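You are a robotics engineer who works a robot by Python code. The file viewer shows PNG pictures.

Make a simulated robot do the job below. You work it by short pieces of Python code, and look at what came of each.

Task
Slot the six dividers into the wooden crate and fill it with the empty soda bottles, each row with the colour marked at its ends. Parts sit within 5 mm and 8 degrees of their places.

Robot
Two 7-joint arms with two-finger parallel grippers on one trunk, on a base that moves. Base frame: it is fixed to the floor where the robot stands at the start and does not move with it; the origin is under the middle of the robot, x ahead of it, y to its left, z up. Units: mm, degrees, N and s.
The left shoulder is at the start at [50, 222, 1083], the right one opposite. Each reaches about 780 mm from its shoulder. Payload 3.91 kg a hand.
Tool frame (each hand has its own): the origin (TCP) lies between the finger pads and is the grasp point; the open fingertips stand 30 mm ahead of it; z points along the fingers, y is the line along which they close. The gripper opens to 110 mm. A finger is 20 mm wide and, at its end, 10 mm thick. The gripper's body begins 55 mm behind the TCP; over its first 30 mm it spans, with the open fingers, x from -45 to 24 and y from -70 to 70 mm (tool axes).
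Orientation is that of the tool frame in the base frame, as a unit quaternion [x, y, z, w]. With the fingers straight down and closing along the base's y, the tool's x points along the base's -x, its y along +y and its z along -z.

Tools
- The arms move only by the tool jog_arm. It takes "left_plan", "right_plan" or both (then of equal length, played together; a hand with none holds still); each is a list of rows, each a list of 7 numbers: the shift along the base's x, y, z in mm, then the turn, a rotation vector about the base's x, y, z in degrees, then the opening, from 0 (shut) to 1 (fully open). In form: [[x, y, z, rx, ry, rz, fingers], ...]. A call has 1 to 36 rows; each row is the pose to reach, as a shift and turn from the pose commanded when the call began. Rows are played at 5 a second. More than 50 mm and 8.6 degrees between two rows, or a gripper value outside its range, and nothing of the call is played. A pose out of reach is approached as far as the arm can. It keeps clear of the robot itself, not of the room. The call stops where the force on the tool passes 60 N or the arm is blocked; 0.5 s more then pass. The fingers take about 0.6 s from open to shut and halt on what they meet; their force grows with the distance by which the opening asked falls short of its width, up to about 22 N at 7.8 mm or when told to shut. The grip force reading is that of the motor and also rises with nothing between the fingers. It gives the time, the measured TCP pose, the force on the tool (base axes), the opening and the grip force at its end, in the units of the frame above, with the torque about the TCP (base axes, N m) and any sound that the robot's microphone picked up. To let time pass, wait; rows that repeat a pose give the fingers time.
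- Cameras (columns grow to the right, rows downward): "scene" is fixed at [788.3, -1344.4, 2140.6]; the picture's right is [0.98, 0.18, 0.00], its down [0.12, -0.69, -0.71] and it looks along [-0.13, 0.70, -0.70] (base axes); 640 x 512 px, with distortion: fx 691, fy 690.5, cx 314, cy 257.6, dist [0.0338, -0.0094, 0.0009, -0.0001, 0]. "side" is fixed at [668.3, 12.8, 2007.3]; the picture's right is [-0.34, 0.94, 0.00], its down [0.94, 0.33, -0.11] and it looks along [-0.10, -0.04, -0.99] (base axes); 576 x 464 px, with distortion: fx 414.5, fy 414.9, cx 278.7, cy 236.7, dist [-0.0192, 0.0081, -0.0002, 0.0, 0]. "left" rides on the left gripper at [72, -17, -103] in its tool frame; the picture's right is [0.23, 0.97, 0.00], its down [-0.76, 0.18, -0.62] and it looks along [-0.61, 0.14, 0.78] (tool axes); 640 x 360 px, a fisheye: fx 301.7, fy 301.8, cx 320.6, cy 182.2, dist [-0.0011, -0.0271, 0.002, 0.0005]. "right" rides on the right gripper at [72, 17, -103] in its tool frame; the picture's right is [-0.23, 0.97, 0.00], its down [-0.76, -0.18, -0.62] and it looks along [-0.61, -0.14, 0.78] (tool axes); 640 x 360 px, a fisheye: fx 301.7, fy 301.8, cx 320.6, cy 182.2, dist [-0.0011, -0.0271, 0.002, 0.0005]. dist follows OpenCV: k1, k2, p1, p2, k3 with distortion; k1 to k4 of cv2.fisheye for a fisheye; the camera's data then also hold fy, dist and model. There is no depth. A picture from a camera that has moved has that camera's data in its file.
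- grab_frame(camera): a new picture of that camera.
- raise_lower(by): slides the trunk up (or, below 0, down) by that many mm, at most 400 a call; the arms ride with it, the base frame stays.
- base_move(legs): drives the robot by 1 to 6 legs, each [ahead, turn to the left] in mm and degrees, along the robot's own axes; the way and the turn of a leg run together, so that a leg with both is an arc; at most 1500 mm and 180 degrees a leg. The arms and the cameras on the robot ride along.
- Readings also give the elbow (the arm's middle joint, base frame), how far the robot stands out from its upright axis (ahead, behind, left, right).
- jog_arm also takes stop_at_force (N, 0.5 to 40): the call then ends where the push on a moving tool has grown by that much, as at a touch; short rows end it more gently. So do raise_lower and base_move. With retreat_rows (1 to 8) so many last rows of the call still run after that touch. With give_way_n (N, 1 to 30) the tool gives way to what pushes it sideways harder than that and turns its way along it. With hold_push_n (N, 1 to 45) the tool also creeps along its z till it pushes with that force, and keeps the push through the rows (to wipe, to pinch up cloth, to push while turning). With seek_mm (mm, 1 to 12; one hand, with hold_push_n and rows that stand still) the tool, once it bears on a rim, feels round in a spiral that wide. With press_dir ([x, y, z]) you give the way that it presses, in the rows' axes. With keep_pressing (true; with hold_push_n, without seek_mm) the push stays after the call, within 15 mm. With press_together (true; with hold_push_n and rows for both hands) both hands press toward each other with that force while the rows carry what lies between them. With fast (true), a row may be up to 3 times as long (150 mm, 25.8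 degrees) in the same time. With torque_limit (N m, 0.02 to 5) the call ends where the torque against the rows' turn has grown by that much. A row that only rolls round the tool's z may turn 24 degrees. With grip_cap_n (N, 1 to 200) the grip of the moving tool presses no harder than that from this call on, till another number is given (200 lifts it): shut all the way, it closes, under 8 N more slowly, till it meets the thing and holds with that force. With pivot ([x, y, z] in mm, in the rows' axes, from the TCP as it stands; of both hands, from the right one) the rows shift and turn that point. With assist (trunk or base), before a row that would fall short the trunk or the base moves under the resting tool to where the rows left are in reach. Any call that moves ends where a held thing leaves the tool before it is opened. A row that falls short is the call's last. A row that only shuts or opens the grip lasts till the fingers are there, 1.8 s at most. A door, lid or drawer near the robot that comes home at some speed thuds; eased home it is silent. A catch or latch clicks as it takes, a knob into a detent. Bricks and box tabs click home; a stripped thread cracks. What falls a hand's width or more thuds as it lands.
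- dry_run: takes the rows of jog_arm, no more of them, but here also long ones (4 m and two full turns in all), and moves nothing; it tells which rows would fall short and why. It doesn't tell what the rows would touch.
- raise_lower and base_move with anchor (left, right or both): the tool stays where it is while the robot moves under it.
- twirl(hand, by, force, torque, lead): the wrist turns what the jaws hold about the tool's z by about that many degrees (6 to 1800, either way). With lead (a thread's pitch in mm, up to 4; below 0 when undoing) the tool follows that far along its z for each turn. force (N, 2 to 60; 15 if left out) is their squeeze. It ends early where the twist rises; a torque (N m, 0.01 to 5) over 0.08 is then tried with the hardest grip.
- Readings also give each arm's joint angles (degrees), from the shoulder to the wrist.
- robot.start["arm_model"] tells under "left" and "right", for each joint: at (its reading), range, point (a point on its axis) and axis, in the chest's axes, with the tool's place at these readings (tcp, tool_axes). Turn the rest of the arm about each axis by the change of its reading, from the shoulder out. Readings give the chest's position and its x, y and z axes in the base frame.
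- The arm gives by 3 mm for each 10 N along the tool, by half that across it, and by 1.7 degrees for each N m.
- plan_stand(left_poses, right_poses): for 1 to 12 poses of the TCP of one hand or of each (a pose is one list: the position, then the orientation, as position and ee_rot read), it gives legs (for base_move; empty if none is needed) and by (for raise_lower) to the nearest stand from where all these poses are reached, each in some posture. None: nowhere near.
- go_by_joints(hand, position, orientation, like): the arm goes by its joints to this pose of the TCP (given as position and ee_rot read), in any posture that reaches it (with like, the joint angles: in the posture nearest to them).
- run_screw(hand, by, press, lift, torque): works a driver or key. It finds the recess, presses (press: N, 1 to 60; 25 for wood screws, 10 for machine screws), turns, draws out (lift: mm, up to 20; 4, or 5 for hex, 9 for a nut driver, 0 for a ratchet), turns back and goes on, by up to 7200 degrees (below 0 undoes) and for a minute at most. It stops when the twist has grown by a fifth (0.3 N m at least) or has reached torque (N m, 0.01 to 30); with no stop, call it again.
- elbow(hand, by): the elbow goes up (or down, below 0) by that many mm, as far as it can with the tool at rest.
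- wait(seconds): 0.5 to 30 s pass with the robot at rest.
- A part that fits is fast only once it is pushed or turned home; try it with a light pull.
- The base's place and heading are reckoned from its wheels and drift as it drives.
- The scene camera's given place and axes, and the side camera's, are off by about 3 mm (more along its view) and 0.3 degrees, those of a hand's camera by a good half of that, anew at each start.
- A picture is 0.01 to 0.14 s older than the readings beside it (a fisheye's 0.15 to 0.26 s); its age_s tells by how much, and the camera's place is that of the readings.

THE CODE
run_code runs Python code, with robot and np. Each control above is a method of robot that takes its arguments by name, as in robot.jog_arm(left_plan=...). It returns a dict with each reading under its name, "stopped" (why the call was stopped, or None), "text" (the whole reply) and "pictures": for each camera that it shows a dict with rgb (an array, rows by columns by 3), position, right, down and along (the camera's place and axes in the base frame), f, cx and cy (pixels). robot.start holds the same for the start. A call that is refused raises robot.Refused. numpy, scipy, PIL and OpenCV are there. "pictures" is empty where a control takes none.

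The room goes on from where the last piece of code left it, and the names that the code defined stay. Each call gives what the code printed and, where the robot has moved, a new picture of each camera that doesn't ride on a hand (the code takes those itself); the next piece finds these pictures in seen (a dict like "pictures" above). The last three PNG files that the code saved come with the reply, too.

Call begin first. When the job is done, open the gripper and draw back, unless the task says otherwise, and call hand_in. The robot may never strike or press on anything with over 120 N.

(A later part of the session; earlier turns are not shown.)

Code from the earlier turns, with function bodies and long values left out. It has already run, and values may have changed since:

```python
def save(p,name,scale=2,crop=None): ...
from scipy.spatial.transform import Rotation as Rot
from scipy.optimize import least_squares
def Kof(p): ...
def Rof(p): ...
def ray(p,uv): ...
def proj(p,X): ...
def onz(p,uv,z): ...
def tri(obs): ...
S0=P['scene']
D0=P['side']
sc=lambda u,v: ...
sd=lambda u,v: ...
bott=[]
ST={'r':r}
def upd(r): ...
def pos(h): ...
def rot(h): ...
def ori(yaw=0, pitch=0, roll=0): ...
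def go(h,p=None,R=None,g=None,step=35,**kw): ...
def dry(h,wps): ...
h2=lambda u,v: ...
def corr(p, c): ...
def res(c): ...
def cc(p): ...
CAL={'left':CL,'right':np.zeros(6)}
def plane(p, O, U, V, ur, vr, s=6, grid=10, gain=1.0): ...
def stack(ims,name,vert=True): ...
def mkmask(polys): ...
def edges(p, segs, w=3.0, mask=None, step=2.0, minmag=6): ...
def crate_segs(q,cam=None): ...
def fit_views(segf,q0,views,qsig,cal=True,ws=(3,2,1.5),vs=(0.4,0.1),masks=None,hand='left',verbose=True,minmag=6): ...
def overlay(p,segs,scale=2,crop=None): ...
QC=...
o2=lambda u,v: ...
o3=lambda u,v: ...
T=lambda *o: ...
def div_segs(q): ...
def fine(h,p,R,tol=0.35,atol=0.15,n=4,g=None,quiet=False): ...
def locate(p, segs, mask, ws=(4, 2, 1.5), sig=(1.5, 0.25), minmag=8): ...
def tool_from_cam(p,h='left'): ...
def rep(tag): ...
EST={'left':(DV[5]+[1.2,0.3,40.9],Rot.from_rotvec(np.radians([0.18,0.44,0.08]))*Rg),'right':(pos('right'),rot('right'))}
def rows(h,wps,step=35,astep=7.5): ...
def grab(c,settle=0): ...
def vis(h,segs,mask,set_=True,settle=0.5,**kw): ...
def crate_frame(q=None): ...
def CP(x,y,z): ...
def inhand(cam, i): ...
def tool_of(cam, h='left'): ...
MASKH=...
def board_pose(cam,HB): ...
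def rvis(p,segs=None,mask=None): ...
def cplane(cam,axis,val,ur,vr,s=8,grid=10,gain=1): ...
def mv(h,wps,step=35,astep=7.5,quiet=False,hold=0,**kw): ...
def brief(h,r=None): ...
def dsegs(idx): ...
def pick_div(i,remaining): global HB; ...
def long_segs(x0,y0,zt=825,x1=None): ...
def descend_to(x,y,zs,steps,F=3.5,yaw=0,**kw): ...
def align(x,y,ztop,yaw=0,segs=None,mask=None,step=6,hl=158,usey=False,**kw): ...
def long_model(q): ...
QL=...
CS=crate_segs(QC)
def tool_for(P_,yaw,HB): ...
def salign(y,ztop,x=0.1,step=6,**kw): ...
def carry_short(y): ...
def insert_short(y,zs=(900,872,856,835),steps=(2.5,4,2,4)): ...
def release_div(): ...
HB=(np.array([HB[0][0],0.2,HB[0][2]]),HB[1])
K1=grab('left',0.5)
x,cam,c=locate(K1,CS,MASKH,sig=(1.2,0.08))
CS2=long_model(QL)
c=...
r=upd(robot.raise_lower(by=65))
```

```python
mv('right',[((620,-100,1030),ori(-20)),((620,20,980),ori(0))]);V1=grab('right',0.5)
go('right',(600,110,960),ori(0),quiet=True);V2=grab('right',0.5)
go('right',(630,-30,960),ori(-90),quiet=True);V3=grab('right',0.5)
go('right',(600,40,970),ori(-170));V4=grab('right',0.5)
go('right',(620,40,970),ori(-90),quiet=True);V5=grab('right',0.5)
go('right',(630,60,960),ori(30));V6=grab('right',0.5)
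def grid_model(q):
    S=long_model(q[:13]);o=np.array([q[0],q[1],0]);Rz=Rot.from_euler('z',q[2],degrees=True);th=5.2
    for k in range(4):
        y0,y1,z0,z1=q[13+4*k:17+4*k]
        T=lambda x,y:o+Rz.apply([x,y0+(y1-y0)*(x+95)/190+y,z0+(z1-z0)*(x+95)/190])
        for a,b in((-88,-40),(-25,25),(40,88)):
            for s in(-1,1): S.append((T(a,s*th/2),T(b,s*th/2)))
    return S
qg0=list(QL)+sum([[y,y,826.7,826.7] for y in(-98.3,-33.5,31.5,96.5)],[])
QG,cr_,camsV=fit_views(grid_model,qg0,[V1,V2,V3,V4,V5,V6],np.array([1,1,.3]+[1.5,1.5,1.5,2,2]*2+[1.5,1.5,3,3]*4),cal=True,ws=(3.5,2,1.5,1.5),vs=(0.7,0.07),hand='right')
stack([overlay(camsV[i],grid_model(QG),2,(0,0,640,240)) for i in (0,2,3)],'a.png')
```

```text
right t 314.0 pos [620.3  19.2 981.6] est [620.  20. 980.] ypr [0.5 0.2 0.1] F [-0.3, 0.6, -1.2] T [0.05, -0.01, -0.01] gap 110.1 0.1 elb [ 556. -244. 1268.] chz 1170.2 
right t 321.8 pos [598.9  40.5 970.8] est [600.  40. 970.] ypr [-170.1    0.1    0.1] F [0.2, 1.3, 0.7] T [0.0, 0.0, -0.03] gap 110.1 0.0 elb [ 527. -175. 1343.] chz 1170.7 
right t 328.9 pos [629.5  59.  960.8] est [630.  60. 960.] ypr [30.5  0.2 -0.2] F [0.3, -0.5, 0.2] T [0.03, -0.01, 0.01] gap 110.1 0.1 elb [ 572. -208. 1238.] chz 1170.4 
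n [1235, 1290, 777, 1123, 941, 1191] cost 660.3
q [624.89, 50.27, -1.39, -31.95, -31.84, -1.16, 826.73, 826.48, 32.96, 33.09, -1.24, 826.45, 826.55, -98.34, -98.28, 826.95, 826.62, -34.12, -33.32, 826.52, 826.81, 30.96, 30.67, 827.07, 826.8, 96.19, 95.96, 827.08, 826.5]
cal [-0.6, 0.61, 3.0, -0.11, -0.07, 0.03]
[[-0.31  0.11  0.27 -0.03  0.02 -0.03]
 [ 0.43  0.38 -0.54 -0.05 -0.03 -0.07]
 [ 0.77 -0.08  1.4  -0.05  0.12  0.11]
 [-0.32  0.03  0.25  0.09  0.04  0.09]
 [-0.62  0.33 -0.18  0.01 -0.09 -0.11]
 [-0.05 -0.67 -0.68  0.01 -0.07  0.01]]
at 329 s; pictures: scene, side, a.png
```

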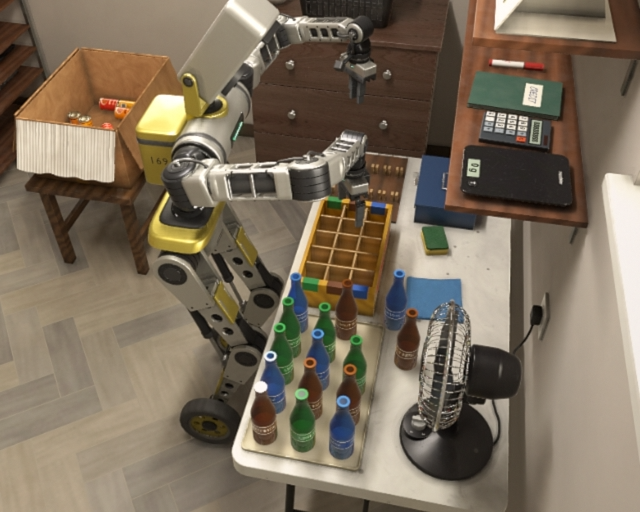

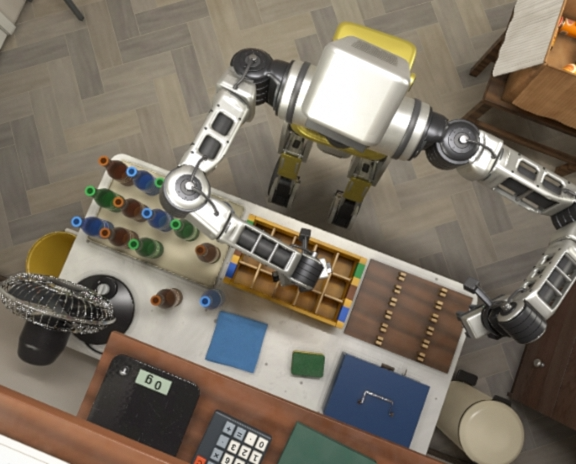

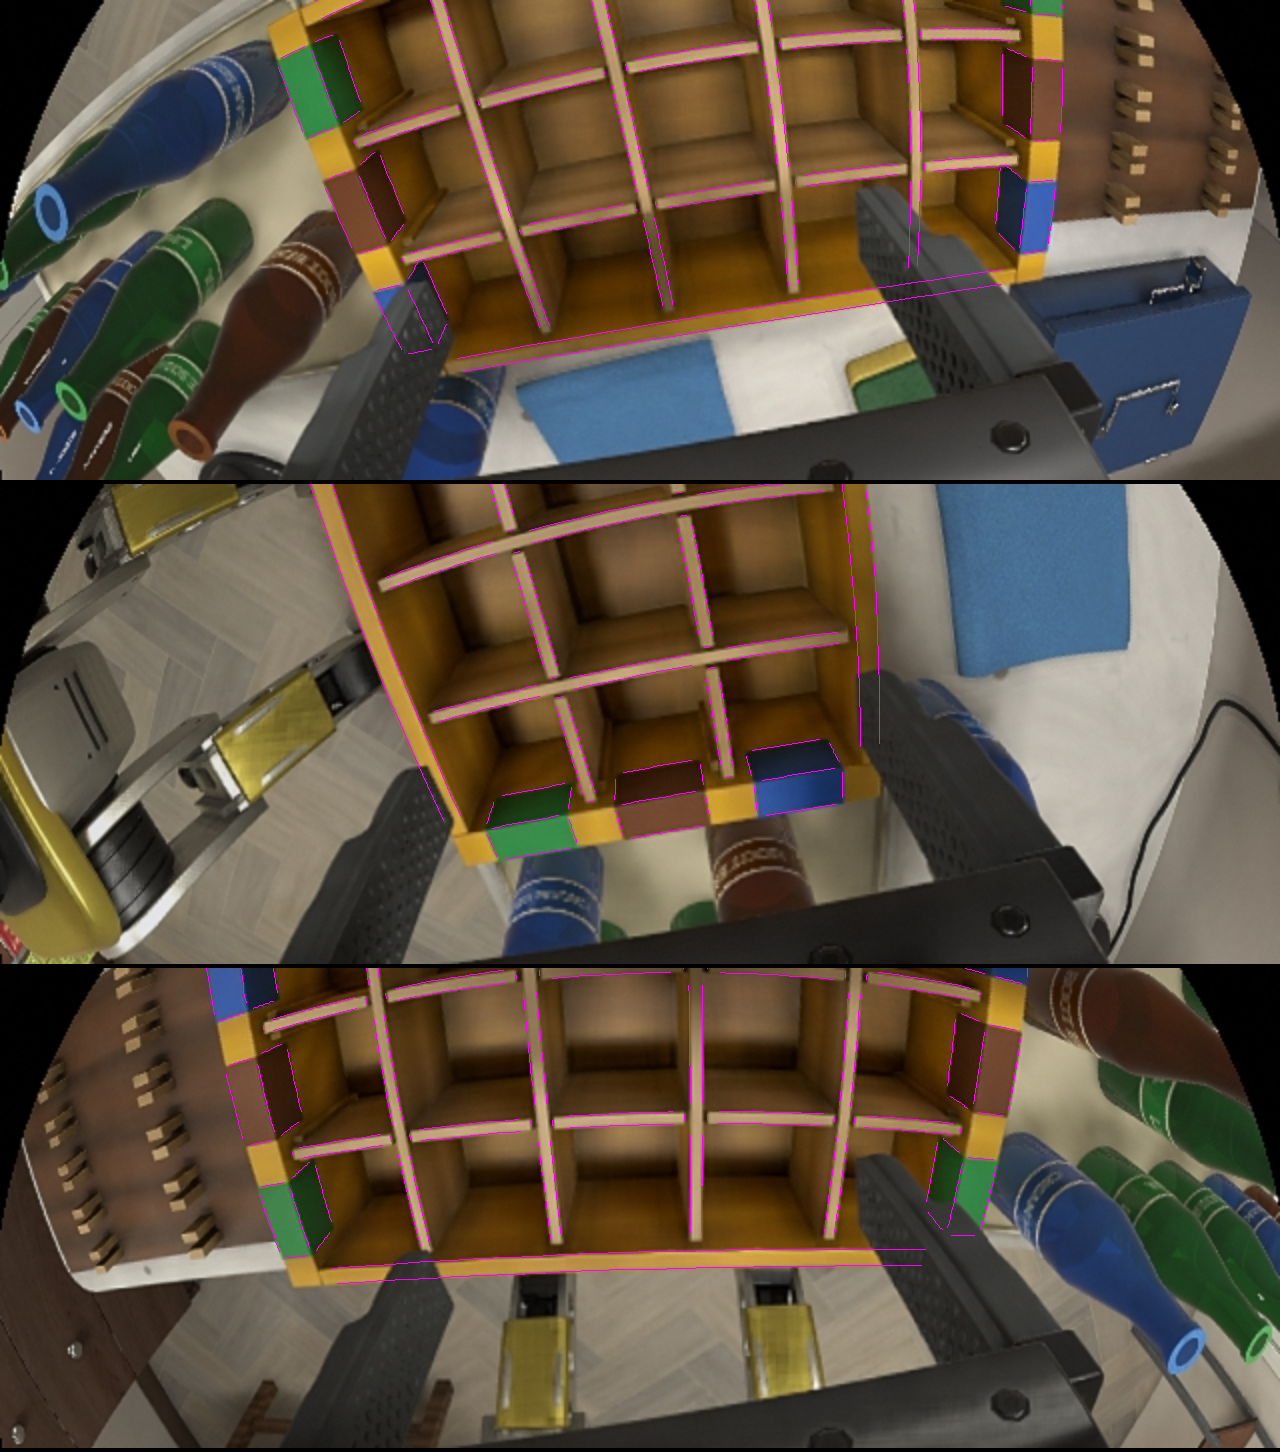

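```python
CAL['right']=cr_.copy();QC[:3]=QG[:3];CS=crate_segs(QC);GS=grid_model(QG)
go('right',(600,-100,1020),ori(0),quiet=True)
W=[]
for p_,yw in [((560,-250,1020),0),((560,-450,1020),0),((660,-450,1020),0),((660,-300,1020),0),((735,-200,1010),-20)]:
    go('right',p_,ori(yw));W.append(grab('right',0.5))
stack([overlay(W[i],[],2,(0,0,640,250)) for i in (0,1,2)],'a.png')
stack([overlay(W[i],[],2,(0,0,640,250)) for i in (3,4)],'b.png')
```

```text
right t 332.4 pos [ 561.4 -248.7 1023. ] est [ 560. -250. 1020.] ypr [ 0.3 -0.   0.1] F [0.5, 0.2, -0.1] T [0.01, 0.01, -0.01] gap 110.1 0.1 elb [ 370. -464. 1222.] chz 1171.7 
right t 334.6 pos [ 559.7 -449.9 1020.9] est [ 560. -450. 1020.] ypr [0.2 0.  0. ] F [-0.8, 0.8, -0.5] T [-0.04, -0.04, 0.01] gap 110.1 0.1 elb [ 279. -482. 1156.] chz 1171.6 
right t 336.9 pos [ 659.7 -450.2 1021.5] est [ 660. -450. 1020.] ypr [0.2 0.  0. ] F [0.2, -0.4, 0.1] T [0.0, 0.01, 0.0] gap 110.1 0.1 elb [ 374. -468. 1181.] chz 1168.7 
right t 338.9 pos [ 660.  -300.2 1020.8] est [ 660. -300. 1020.] ypr [ 0.3 -0.1 -0.2] F [0.0, 0.0, -0.8] T [0.0, 0.0, -0.01] gap 110.1 0.0 elb [ 417. -452. 1180.] chz 1168.7 
right t 340.6 pos [ 734.  -199.5 1010.7] est [ 735. -200. 1010.] ypr [-19.8   0.    0. ] F [-0.2, 0.5, -0.4] T [-0.03, 0.0, 0.0] gap 110.1 0.1 elb [ 510. -377. 1180.] chz 1168.7
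at 341 s; pictures: scene, side, a.png, b.png
```

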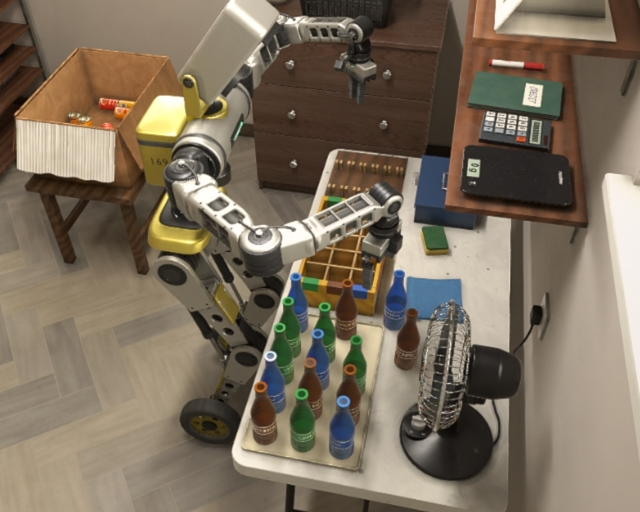

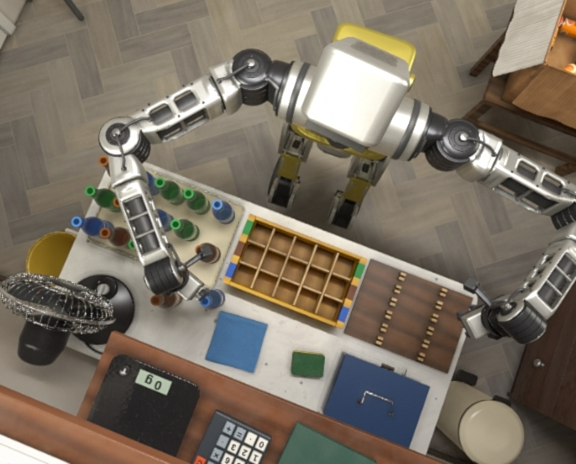

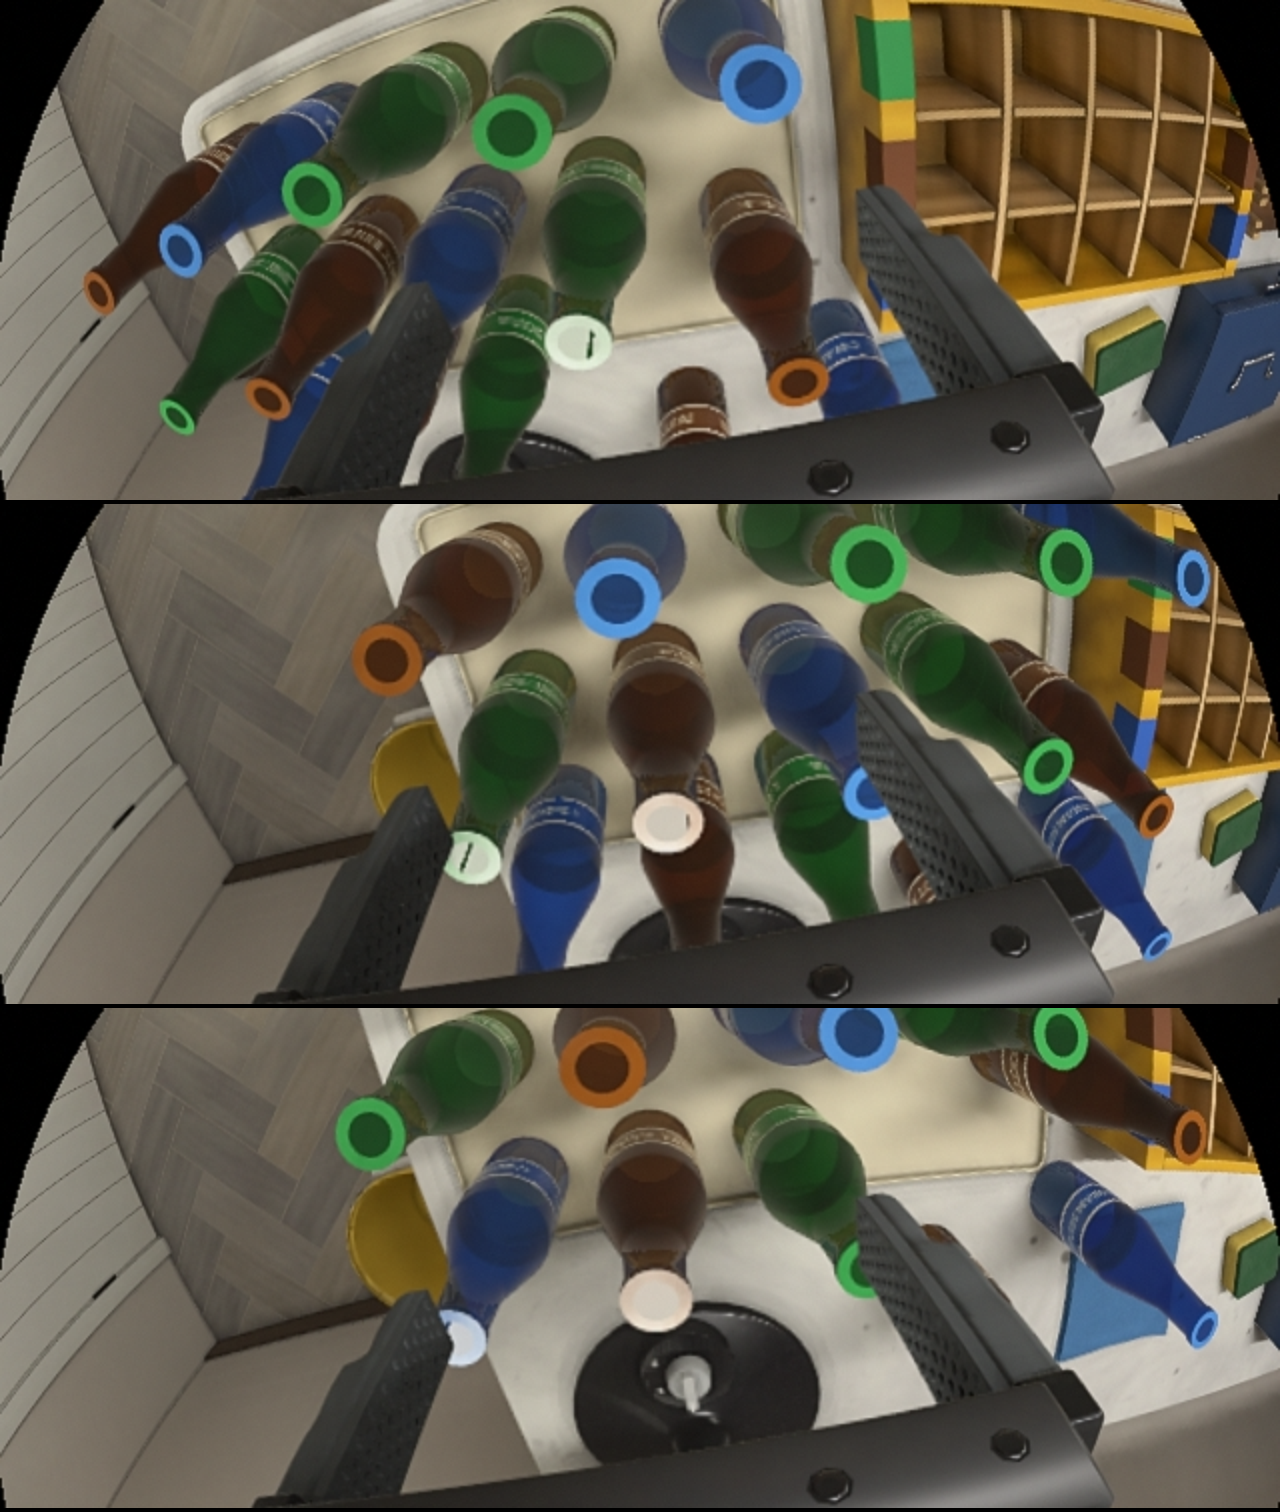

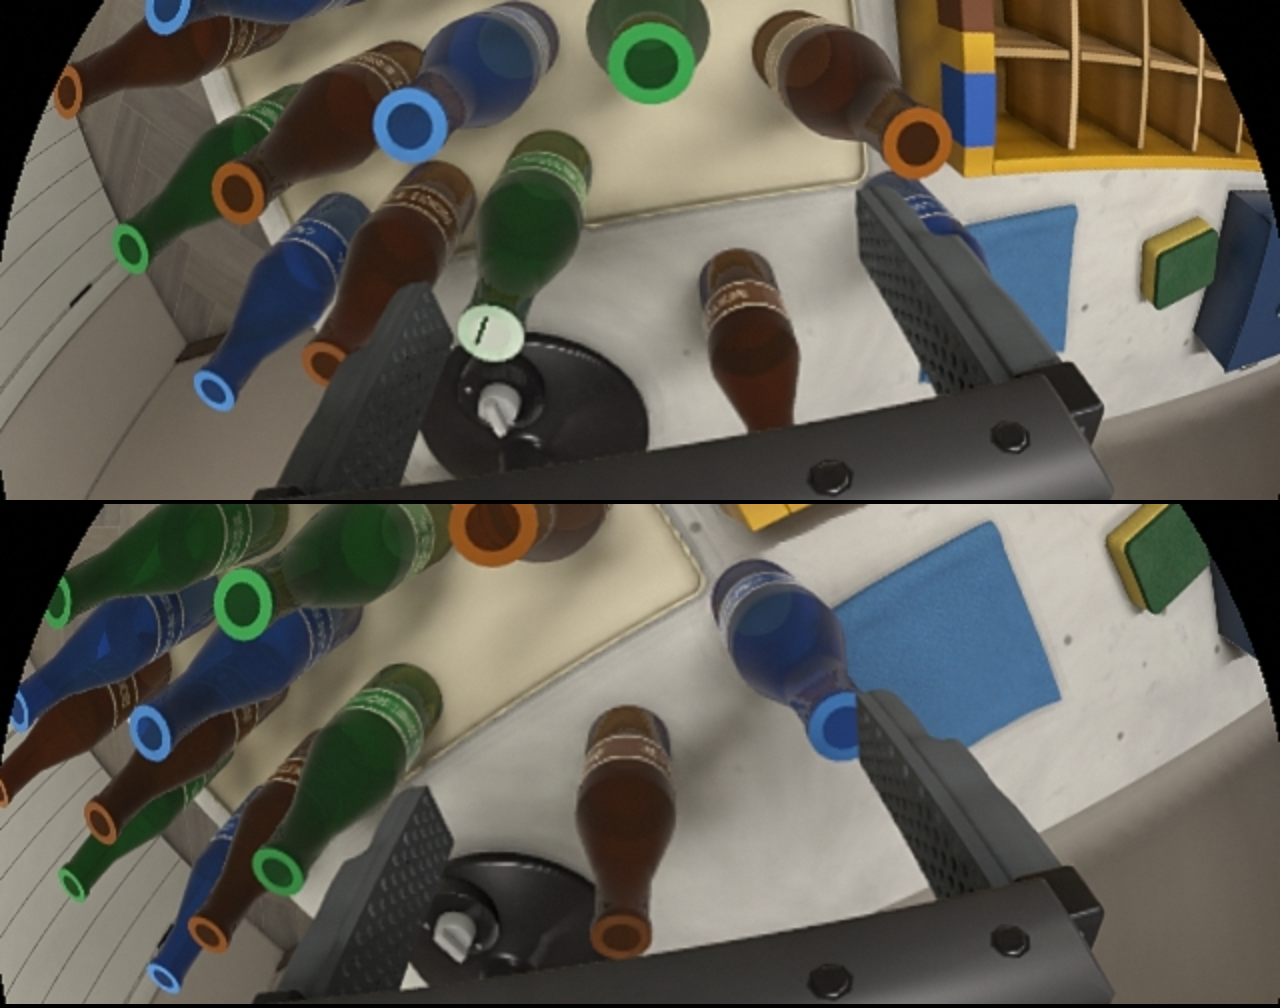

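```python
a0=h2;a1=lambda u,v:h2(u,v-504);a2=lambda u,v:h2(u,v-1008)
ob=[[(0,a0(99,293)),(1,a1(387,659))],[(0,a0(180,249)),(1,a1(618,598))],[(0,a0(312,194)),(1,a1(869,563))],[(0,a0(512,132)),(1,a1(1066,563))],[(0,a0(760,84)),(1,a1(1192,577))],
[(0,a0(177,415)),(2,a2(370,1134)),(3,a0(130,248))],[(0,a0(268,397)),(2,a2(602,1067)),(3,a0(238,193))],[(2,a2(859,1032)),(3,a0(410,124)),(4,a1(151,731))],[(1,a1(1048,766)),(3,a0(651,63)),(4,a1(243,603))],[(0,a0(798,381)),(3,a0(917,143)),(2,a2(1189,1137))],
[(3,a0(214,388)),(4,a1(164,976)),(2,a2(458,1337))],[(2,a2(655,1299)),(4,a1(208,932))],[(3,a0(491,333)),(4,a1(278,870))],[(4,a1(620,935))],[(1,a1(1156,943)),(2,a2(1202,1328)),(4,a1(843,726))]]
BP=[]
for (c,X0),o in zip(bott,ob):
    if len(o)>1: X,e=T(*[(W[j],uv) for j,uv in o])
    else: X,e=onz(cc(W[o[0][0]]),o[0][1],925),0
    print(c,X,e,X-X0);BP.append(X)
def circ(cx,cy,z,r,n=12):
    a=np.linspace(0,2*np.pi,n+1);rr=r/np.cos(np.pi/n)**(2/3)
    Pn=np.c_[cx+rr*np.cos(a),cy+rr*np.sin(a),np.full(n+1,z)]
    return [(Pn[i],Pn[i+1]) for i in range(n)]
def bm(q):
    S=[]
    for i in range(15): S+=circ(q[3+2*i],q[4+2*i],q[0] if i<13 else q[1],q[2])
    return S
qb0=[np.mean([b[2] for b in BP[:13]]),925,8]+sum([list(b[:2]) for b in BP],[])
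QB,_,camsW=fit_views(bm,qb0,W,np.array([2,3,1]+[2,2]*15),cal=False,ws=(2,1.5,1.5),vs=(0.7,0.07),hand='right')
stack([overlay(camsW[i],bm(QB),2,(0,0,640,250)) for i in (0,4)],'a.png')
# profile of bottle 9 seen in V1
def prof(p,B_,s=5):
    p=cc(p);d=np.array(B_[:2])-p['position'][:2];d/=np.linalg.norm(d);u=np.array([-d[1],d[0],0])
    return plane(p,[B_[0],B_[1],0],u,(0,0,-1),(-45,45),(-945,-715),s,10,1.3)
stack([prof(camsV[0],QB[21:23]),prof(camsV[3],QB[11:13]),prof(W[2],QB[31:33])],'b.png',vert=False)
```

```text
brown [ 526.7 -532.2  929.7] [0.2, 0.3] [ 0.3  0.8 -9. ]
blue [ 528.3 -450.2  929.8] [0.9, 1.3] [-0.9  1.  -8.7]
green [ 530.5 -368.1  929.3] [0.8, 0.9] [-0.8  1.6 -9.6]
green [ 532.9 -285.6  929.2] [1.1, 1.0] [ 0.3  2.8 -9.7]
blue [ 534.8 -203.2  929. ] [0.8, 0.6] [-0.3  3.5 -8.6]
green [ 614.3 -535.5  928.9] [0.4, 0.3, 0.6] [ 0.9 -0.2 -8.3]
brown [ 616.5 -452.7  929.3] [0.6, 0.9, 0.7] [ 0.5  1.6 -9.8]
blue [ 618.7 -370.1  929.9] [1.7, 1.5, 0.8] [ 0.4  2.  -8.8]
green [ 620.5 -288.6  930.1] [0.8, 1.0, 0.8] [ 0.   2.5 -8.2]
brown [ 663.4 -202.3  928. ] [0.6, 2.1, 2.2] [  1.7   3.7 -10.6]
blue [ 702.2 -536.4  929.2] [0.6, 0.5, 1.1] [ 1.1  2.  -9.4]
brown [ 704.5 -455.5  928.6] [1.2, 0.9] [  0.9   0.8 -10. ]
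green [ 706.3 -373.   929.2] [0.6, 0.6] [  0.7   1.9 -10.1]
brown [ 821.3 -267.   925. ] 0 [  0.2   1.9 -10. ]
blue [ 782.5 -146.   924.5] [0.8, 2.1, 2.1] [  2.    2.9 -12.8]
n [229, 219, 159, 201, 208] cost 82.4
q [930.98, 923.19, 8.33, 526.25, -532.07, 528.34, -450.19, 530.45, -368.22, 532.53, -286.2, 534.61, -204.15, 614.04, -534.45, 616.17, -452.44, 618.37, -370.47, 620.48, -288.49, 661.69, -203.46, 701.96, -536.9, 704.08, -454.84, 706.22, -372.69, 824.71, -268.83, 783.05, -145.54]
cal [-0.6, 0.61, 3.0, -0.11, -0.07, 0.03]
[[-0.75 -0.7   0.39  0.02  0.    0.06]
 [ 0.63  0.34 -0.07  0.03  0.03  0.02]
 [ 0.74 -0.25  0.69  0.03  0.01 -0.37]
 [-0.42  0.69 -0.22  0.    0.02  0.17]
 [-0.19  0.31 -0.68 -0.    0.02  0.06]]
at 341 s; pictures: a.png, b.png
```

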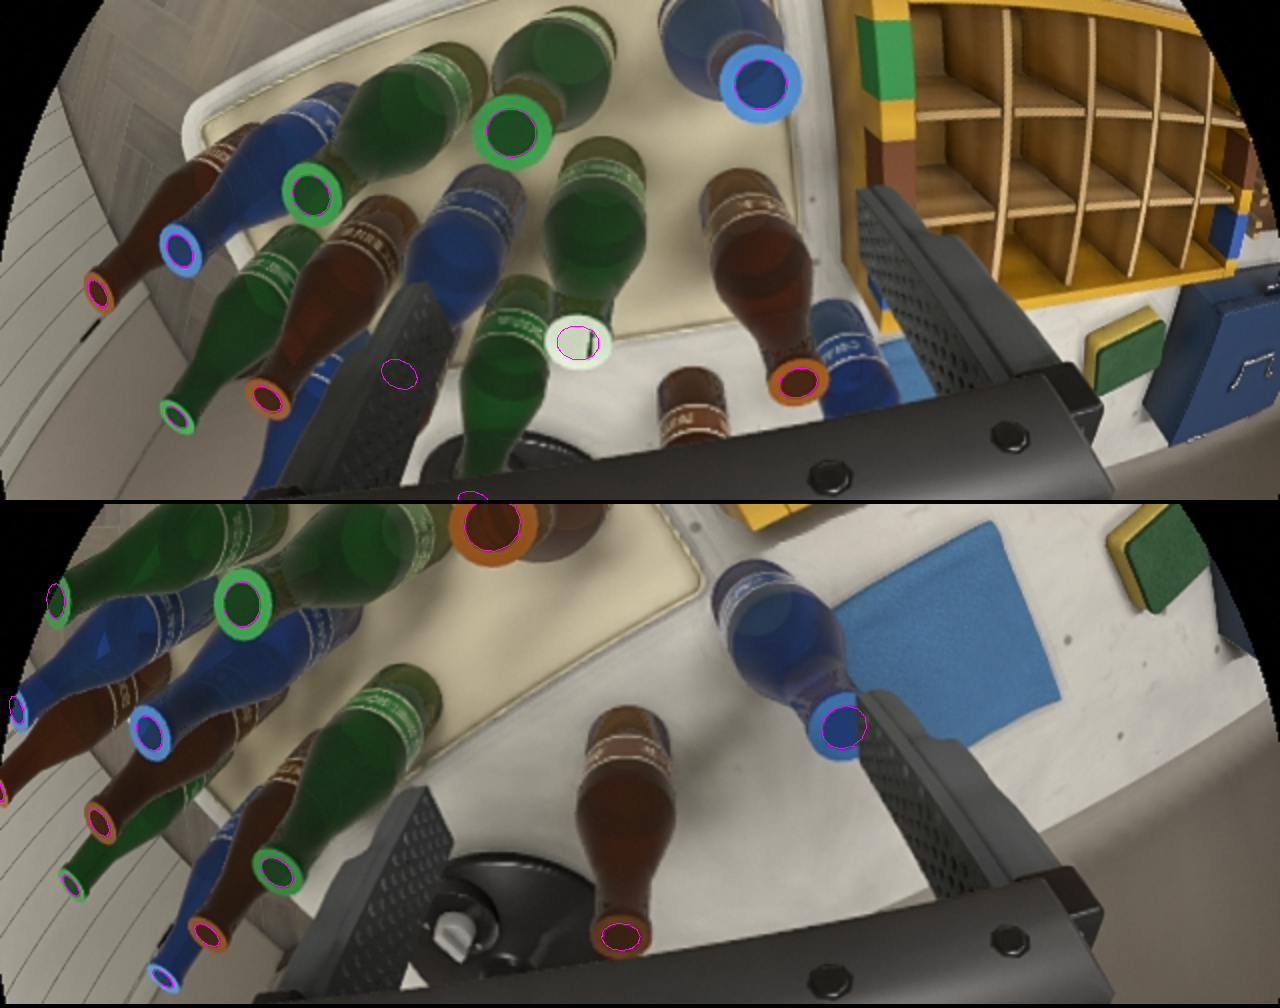

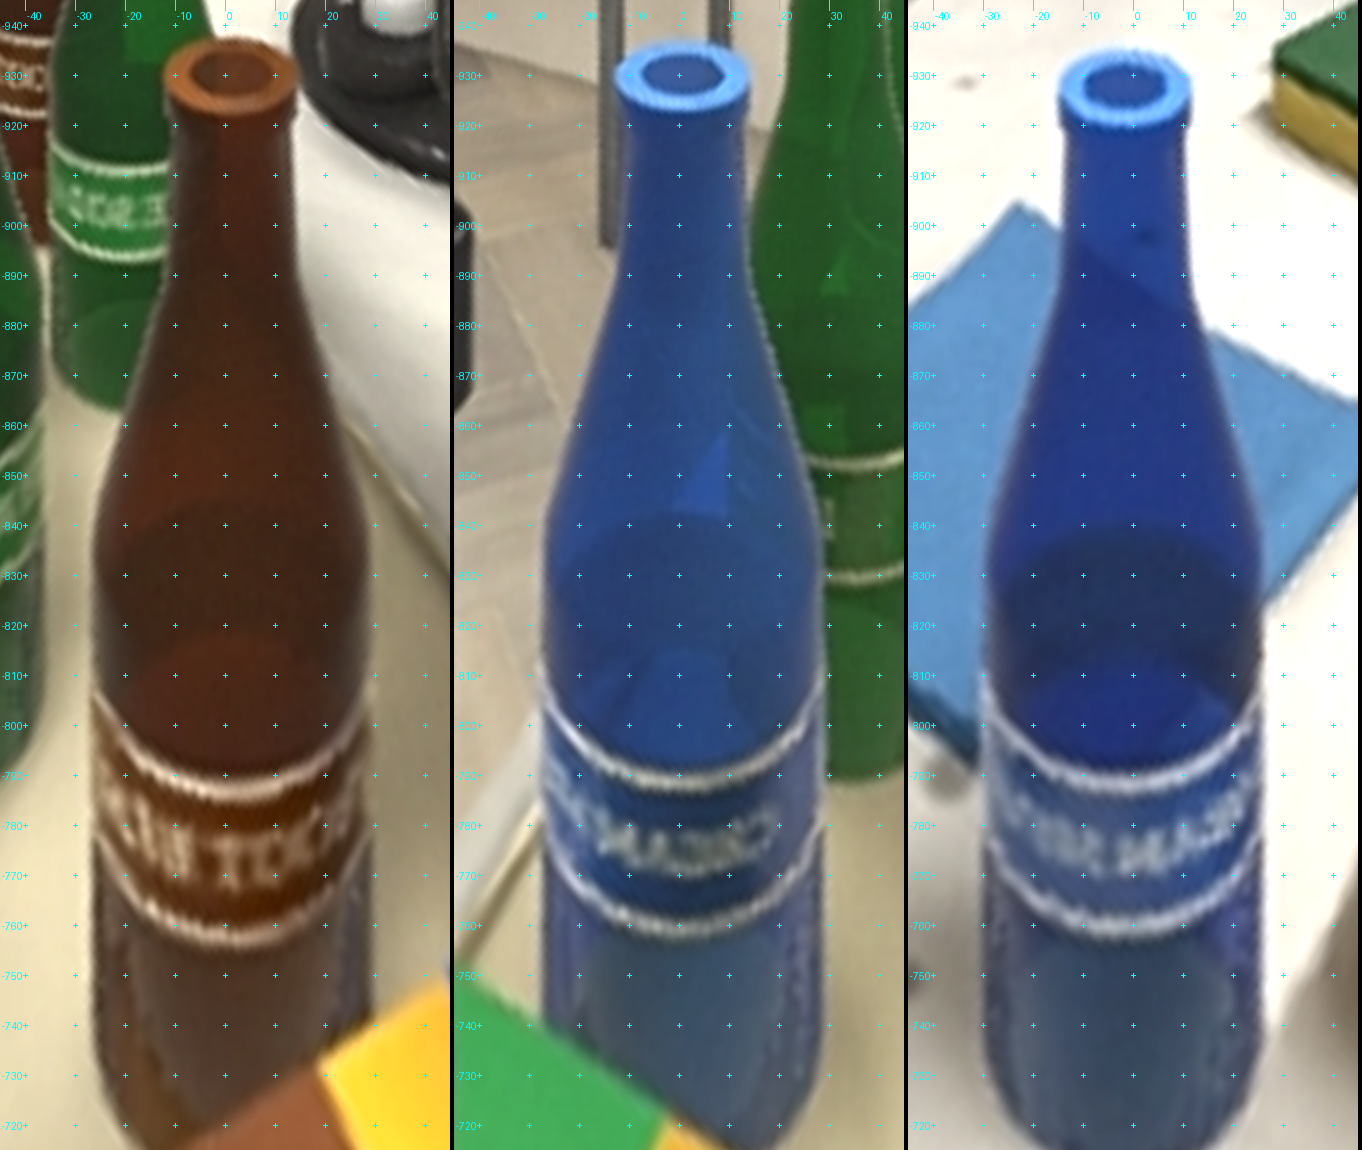

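```python
BT=[np.array([QB[3+2*i],QB[4+2*i],931.0]) for i in range(15)]
BT[13]=np.array([822.5,-268,927.]);BT[14]=np.array([781,-146.5,927.])
COL=[c for c,_ in bott];left_=set(range(15))
def mk_r(polys): return mkmask(polys)
OPEN=0.48
R0=ori(0)
dry('right',[((600,-204,1010),R0),(BT[4]+[0,0,45],R0),(BT[4]+[0,0,-8],R0),(BT[4]+[0,0,110],R0),(CP(65,-160,1040),R0),(CP(65,130,1040),R0),(CP(65,130,930),R0)])
mv('right',[((600,-204,1010),R0,OPEN),(BT[4]+[0,0,45],R0)],step=25)
U1=grab('right',0.5)
save(U1,'a.png',2)
def bsegs(idx): return sum([circ(*BT[i],8.33) for i in idx],[])
stack([overlay(U1,bsegs(left_),2)],'a.png')
```

```text
every row is in reach
right t 343.2 pos [ 535.8 -204.   976.8] est [ 534.6 -204.1  976. ] ypr [ 0.3 -0.1 -0. ] F [-0.2, -0.2, -0.7] T [0.02, -0.01, -0.05] gap 52.9 0.1 elb [ 396. -457. 1167.] chz 1171.0
at 344 s; pictures: scene, side, a.png
```

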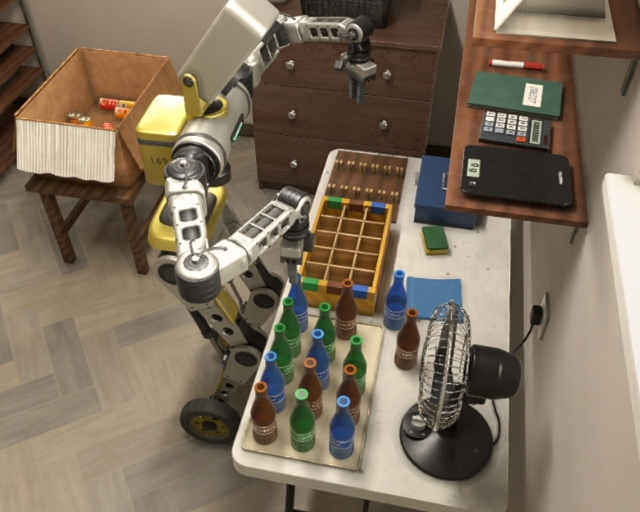

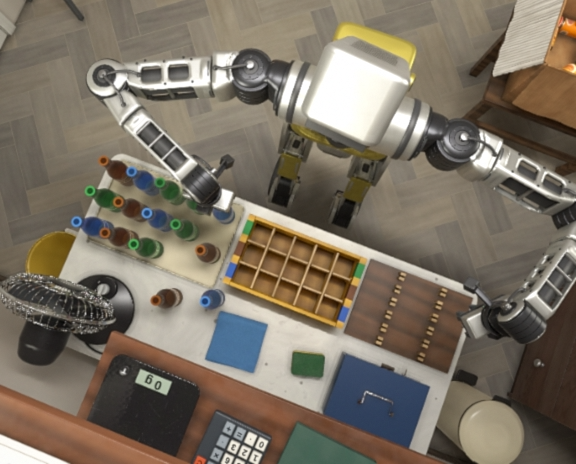

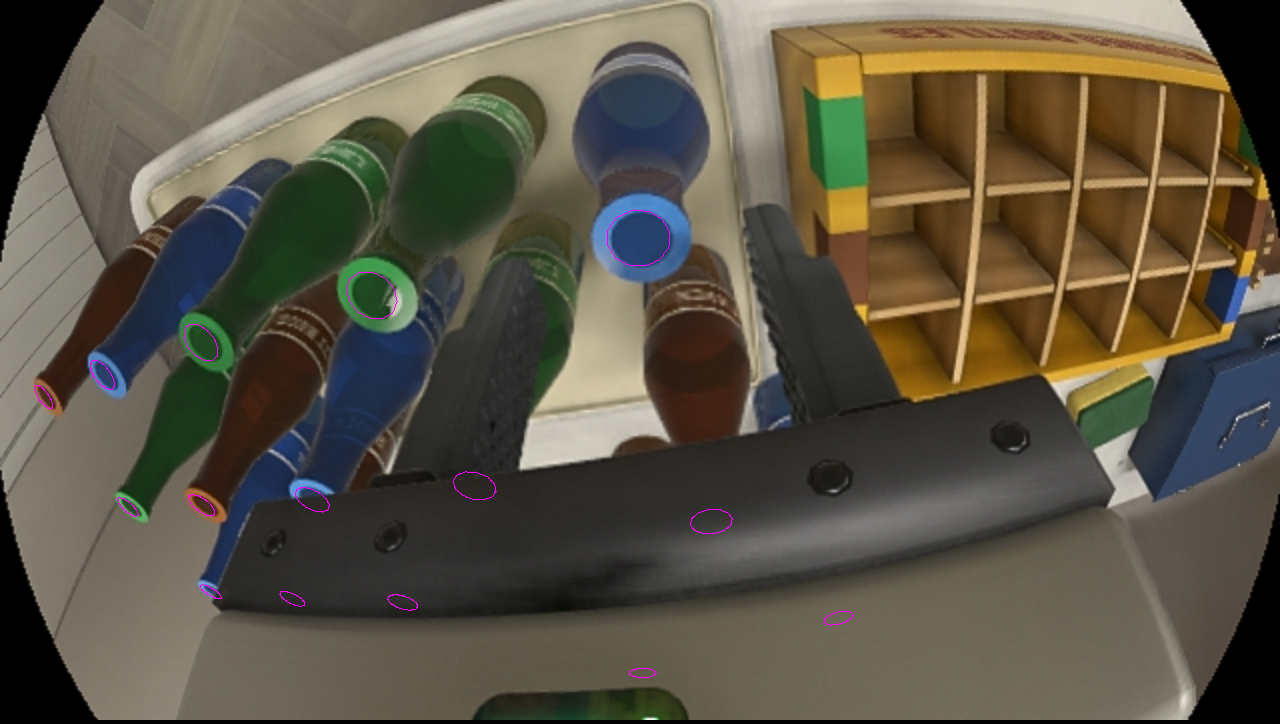

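```python
BODY=[(215,600),(255,503),(1045,375),(1112,495),(1200,720),(185,720)]
MASKO=mkmask([BODY,[(370,480),(395,470),(440,350),(480,300),(500,260),(535,255),(548,340),(520,470)],[(745,205),(785,205),(810,255),(835,258),(860,320),(905,400),(800,420),(760,310)]])
def mouth(p,B_,mask=MASKO,ws=(6,3,2,1.5)):
    cam=cc(p);x=np.array(B_,float)
    sg=lambda x:circ(x[0],x[1],x[2],8.33,16)+circ(x[0],x[1],x[2],13.2,16)
    for w in ws:
        E=edges(cam,sg(x),w if w<6 else 4.5,mask,minmag=5)
        i=np.array([e[0] for e in E]);t=np.array([e[1] for e in E]);uv=np.array([e[2] for e in E]);nr=np.array([e[3] for e in E])
        def f(y):
            S=np.array(sg(y));X=S[i,0]+(S[i,1]-S[i,0])*t[:,None]
            d=((proj(cam,X)-uv)*nr).sum(1)/0.5
            return np.r_[np.sign(d)*np.sqrt(np.log1p(d*d)),(y[2]-B_[2])/0.05]
        s=least_squares(f,x);x=s.x
    return x,(len(E),round(s.cost/len(E),2))
def centre_on(i):
    p=grab('right',0.5);x,c=mouth(p,BT[i])
    t=p['tcp']+(BT[i]-x);e=EST['right'][0]
    t[2]=0.5*e[2]+0.25*p['tcp'][2]+0.25*pos('right')[2]
    # the height error shifts the apparent place: redo with the blended height
    q=dict(p);q['position']=p['position']+[0,0,t[2]-p['tcp'][2]];x,c=mouth(q,BT[i]);t[:2]=(p['tcp']+(BT[i]-x))[:2]
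    print(' mouth',(x-BT[i]).round(1),c,'tcp-bottle',(t-BT[i]).round(1),'est-bottle',(e-BT[i]).round(1))
    EST['right']=(t,Rot.concatenate([p['R'],rot('right')]).mean());return p
centre_on(4)
go('right',BT[4]+[0,0,-8],R0,step=12,stop_at_force=4)
U2=centre_on(4)
stack([overlay(U2,bsegs([4]),3,(140,0,500,260))],'a.png')
```

```text
mouth [0.3 0.7 0. ] (102, np.float64(0.11)) tcp-bottle [ 0.8 -1.2 45. ] est-bottle [ 0.  0. 45.]
right t 346.7 pos [ 533.3 -203.3  924. ] est [ 534.6 -204.1  923. ] ypr [-0.1  0.   0. ] F [-0.4, 0.1, -1.1] T [0.01, -0.01, -0.04] gap 52.9 0.1 elb [ 402. -457. 1148.] chz 1171.0 
 mouth [-0.7  1.4  0. ] (112, np.float64(0.27)) tcp-bottle [-1.7  0.7 -7.6] est-bottle [ 0.  0. -8.]
at 347 s; pictures: scene, side, a.png
```

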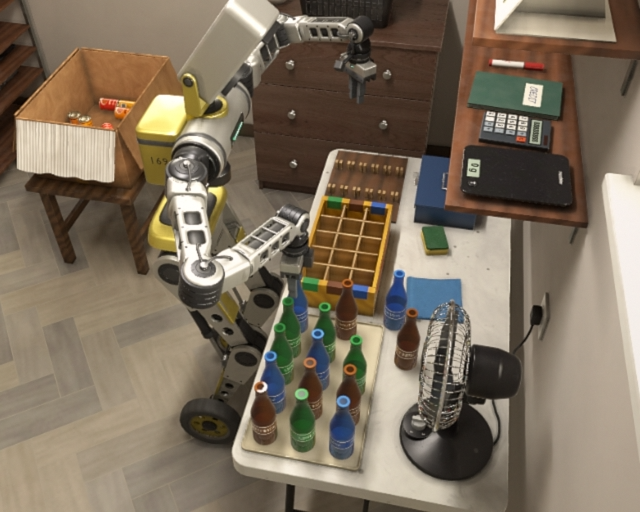

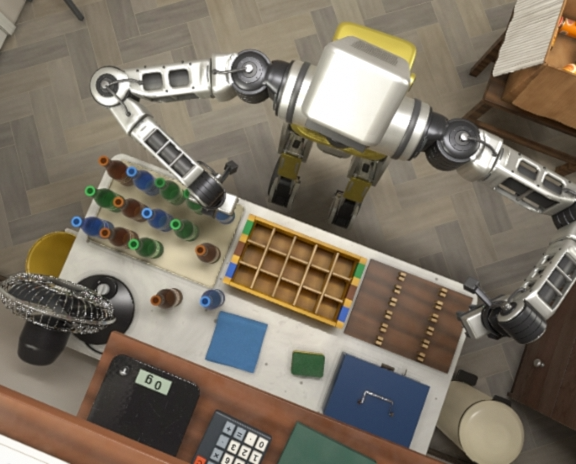

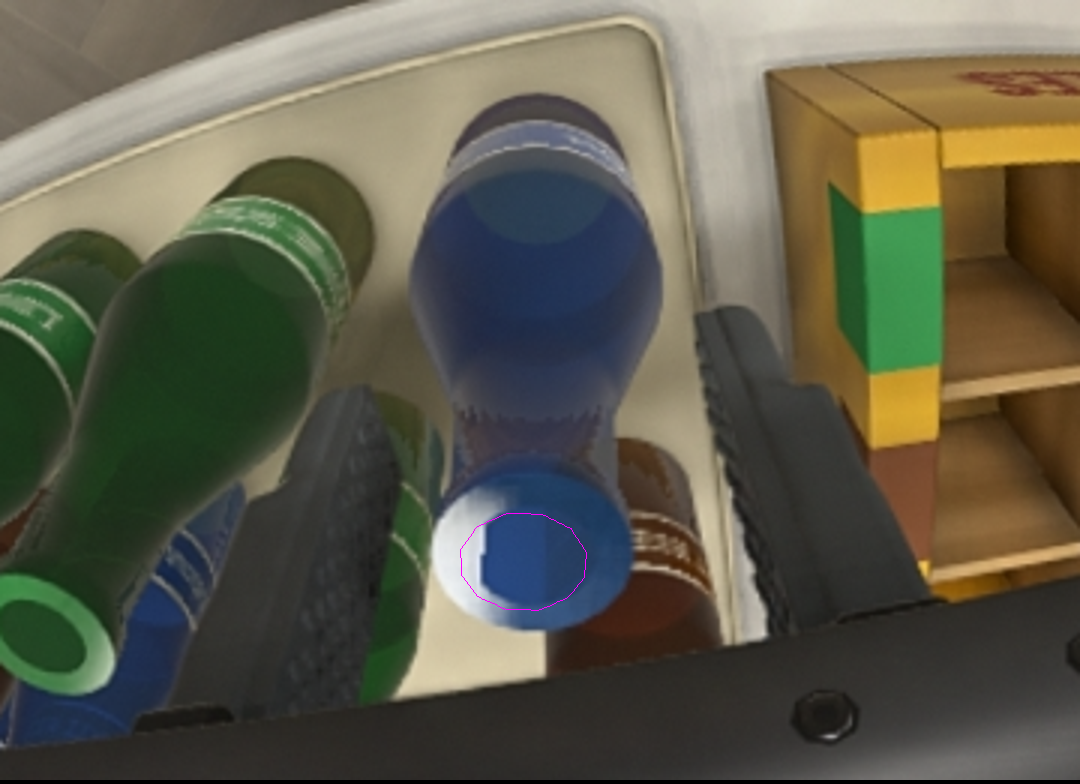

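```python
def grip_bottle():
    mv('right',[(None,None,0.36),(None,None,0.29),(None,None,0.25),(None,None,0.21),(None,None,0.12),(None,None,0.0)],hold=1,quiet=True)
go('right',BT[4]+[0,0,-8],R0,hold=1,quiet=True)
U2=centre_on(4)
grip_bottle();brief('right')
U3=grab('right',0.5)
go('right',EST['right'][0]+[0,0,15],None,step=5)
go('right',EST['right'][0]+[0,0,95],None,step=20)
U4=grab('right',0.5);brief('right')
stack([overlay(u,[],4,(260,0,380,230)) for u in (U2,U3,U4)],'a.png',vert=False)
```

```text
mouth [-0.8  1.3  0. ] (107, np.float64(0.32)) tcp-bottle [-1.  -0.1 -7.8] est-bottle [ 0.  0. -8.]
right t 349.9 pos [ 534.2 -203.2  922.8] est [ 533.6 -204.2  923.2] ypr [-0.1  0.2 -0.1] F [-0.6, -0.1, 0.3] T [0.04, -0.02, -0.03] gap 27.2 21.8 elb [ 400. -455. 1148.] chz 1171.0 
right t 351.4 pos [ 534.  -203.1  940. ] est [ 533.6 -204.2  938.2] ypr [-0.1  0.2 -0.1] F [0.1, -0.4, -3.2] T [-0.03, -0.02, 0.01] gap 27.2 22.3 elb [ 401. -460. 1154.] chz 1170.9 
right t 352.9 pos [ 534.5 -202.3 1034.2] est [ 533.6 -204.2 1033.2] ypr [-0.1  0.2 -0.1] F [0.1, -0.4, -3.6] T [-0.03, 0.01, -0.02] gap 27.2 21.7 elb [ 402. -455. 1191.] chz 1172.6 
right t 353.4 pos [ 534.8 -202.1 1034.1] est [ 533.6 -204.2 1033.2] ypr [-0.1  0.2 -0.1] F [-1.2, -0.2, -2.7] T [0.01, 0.02, -0.01] gap 27.2 21.8 elb [ 402. -455. 1191.] chz 1172.5
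at 353 s; pictures: scene, side, a.png
```

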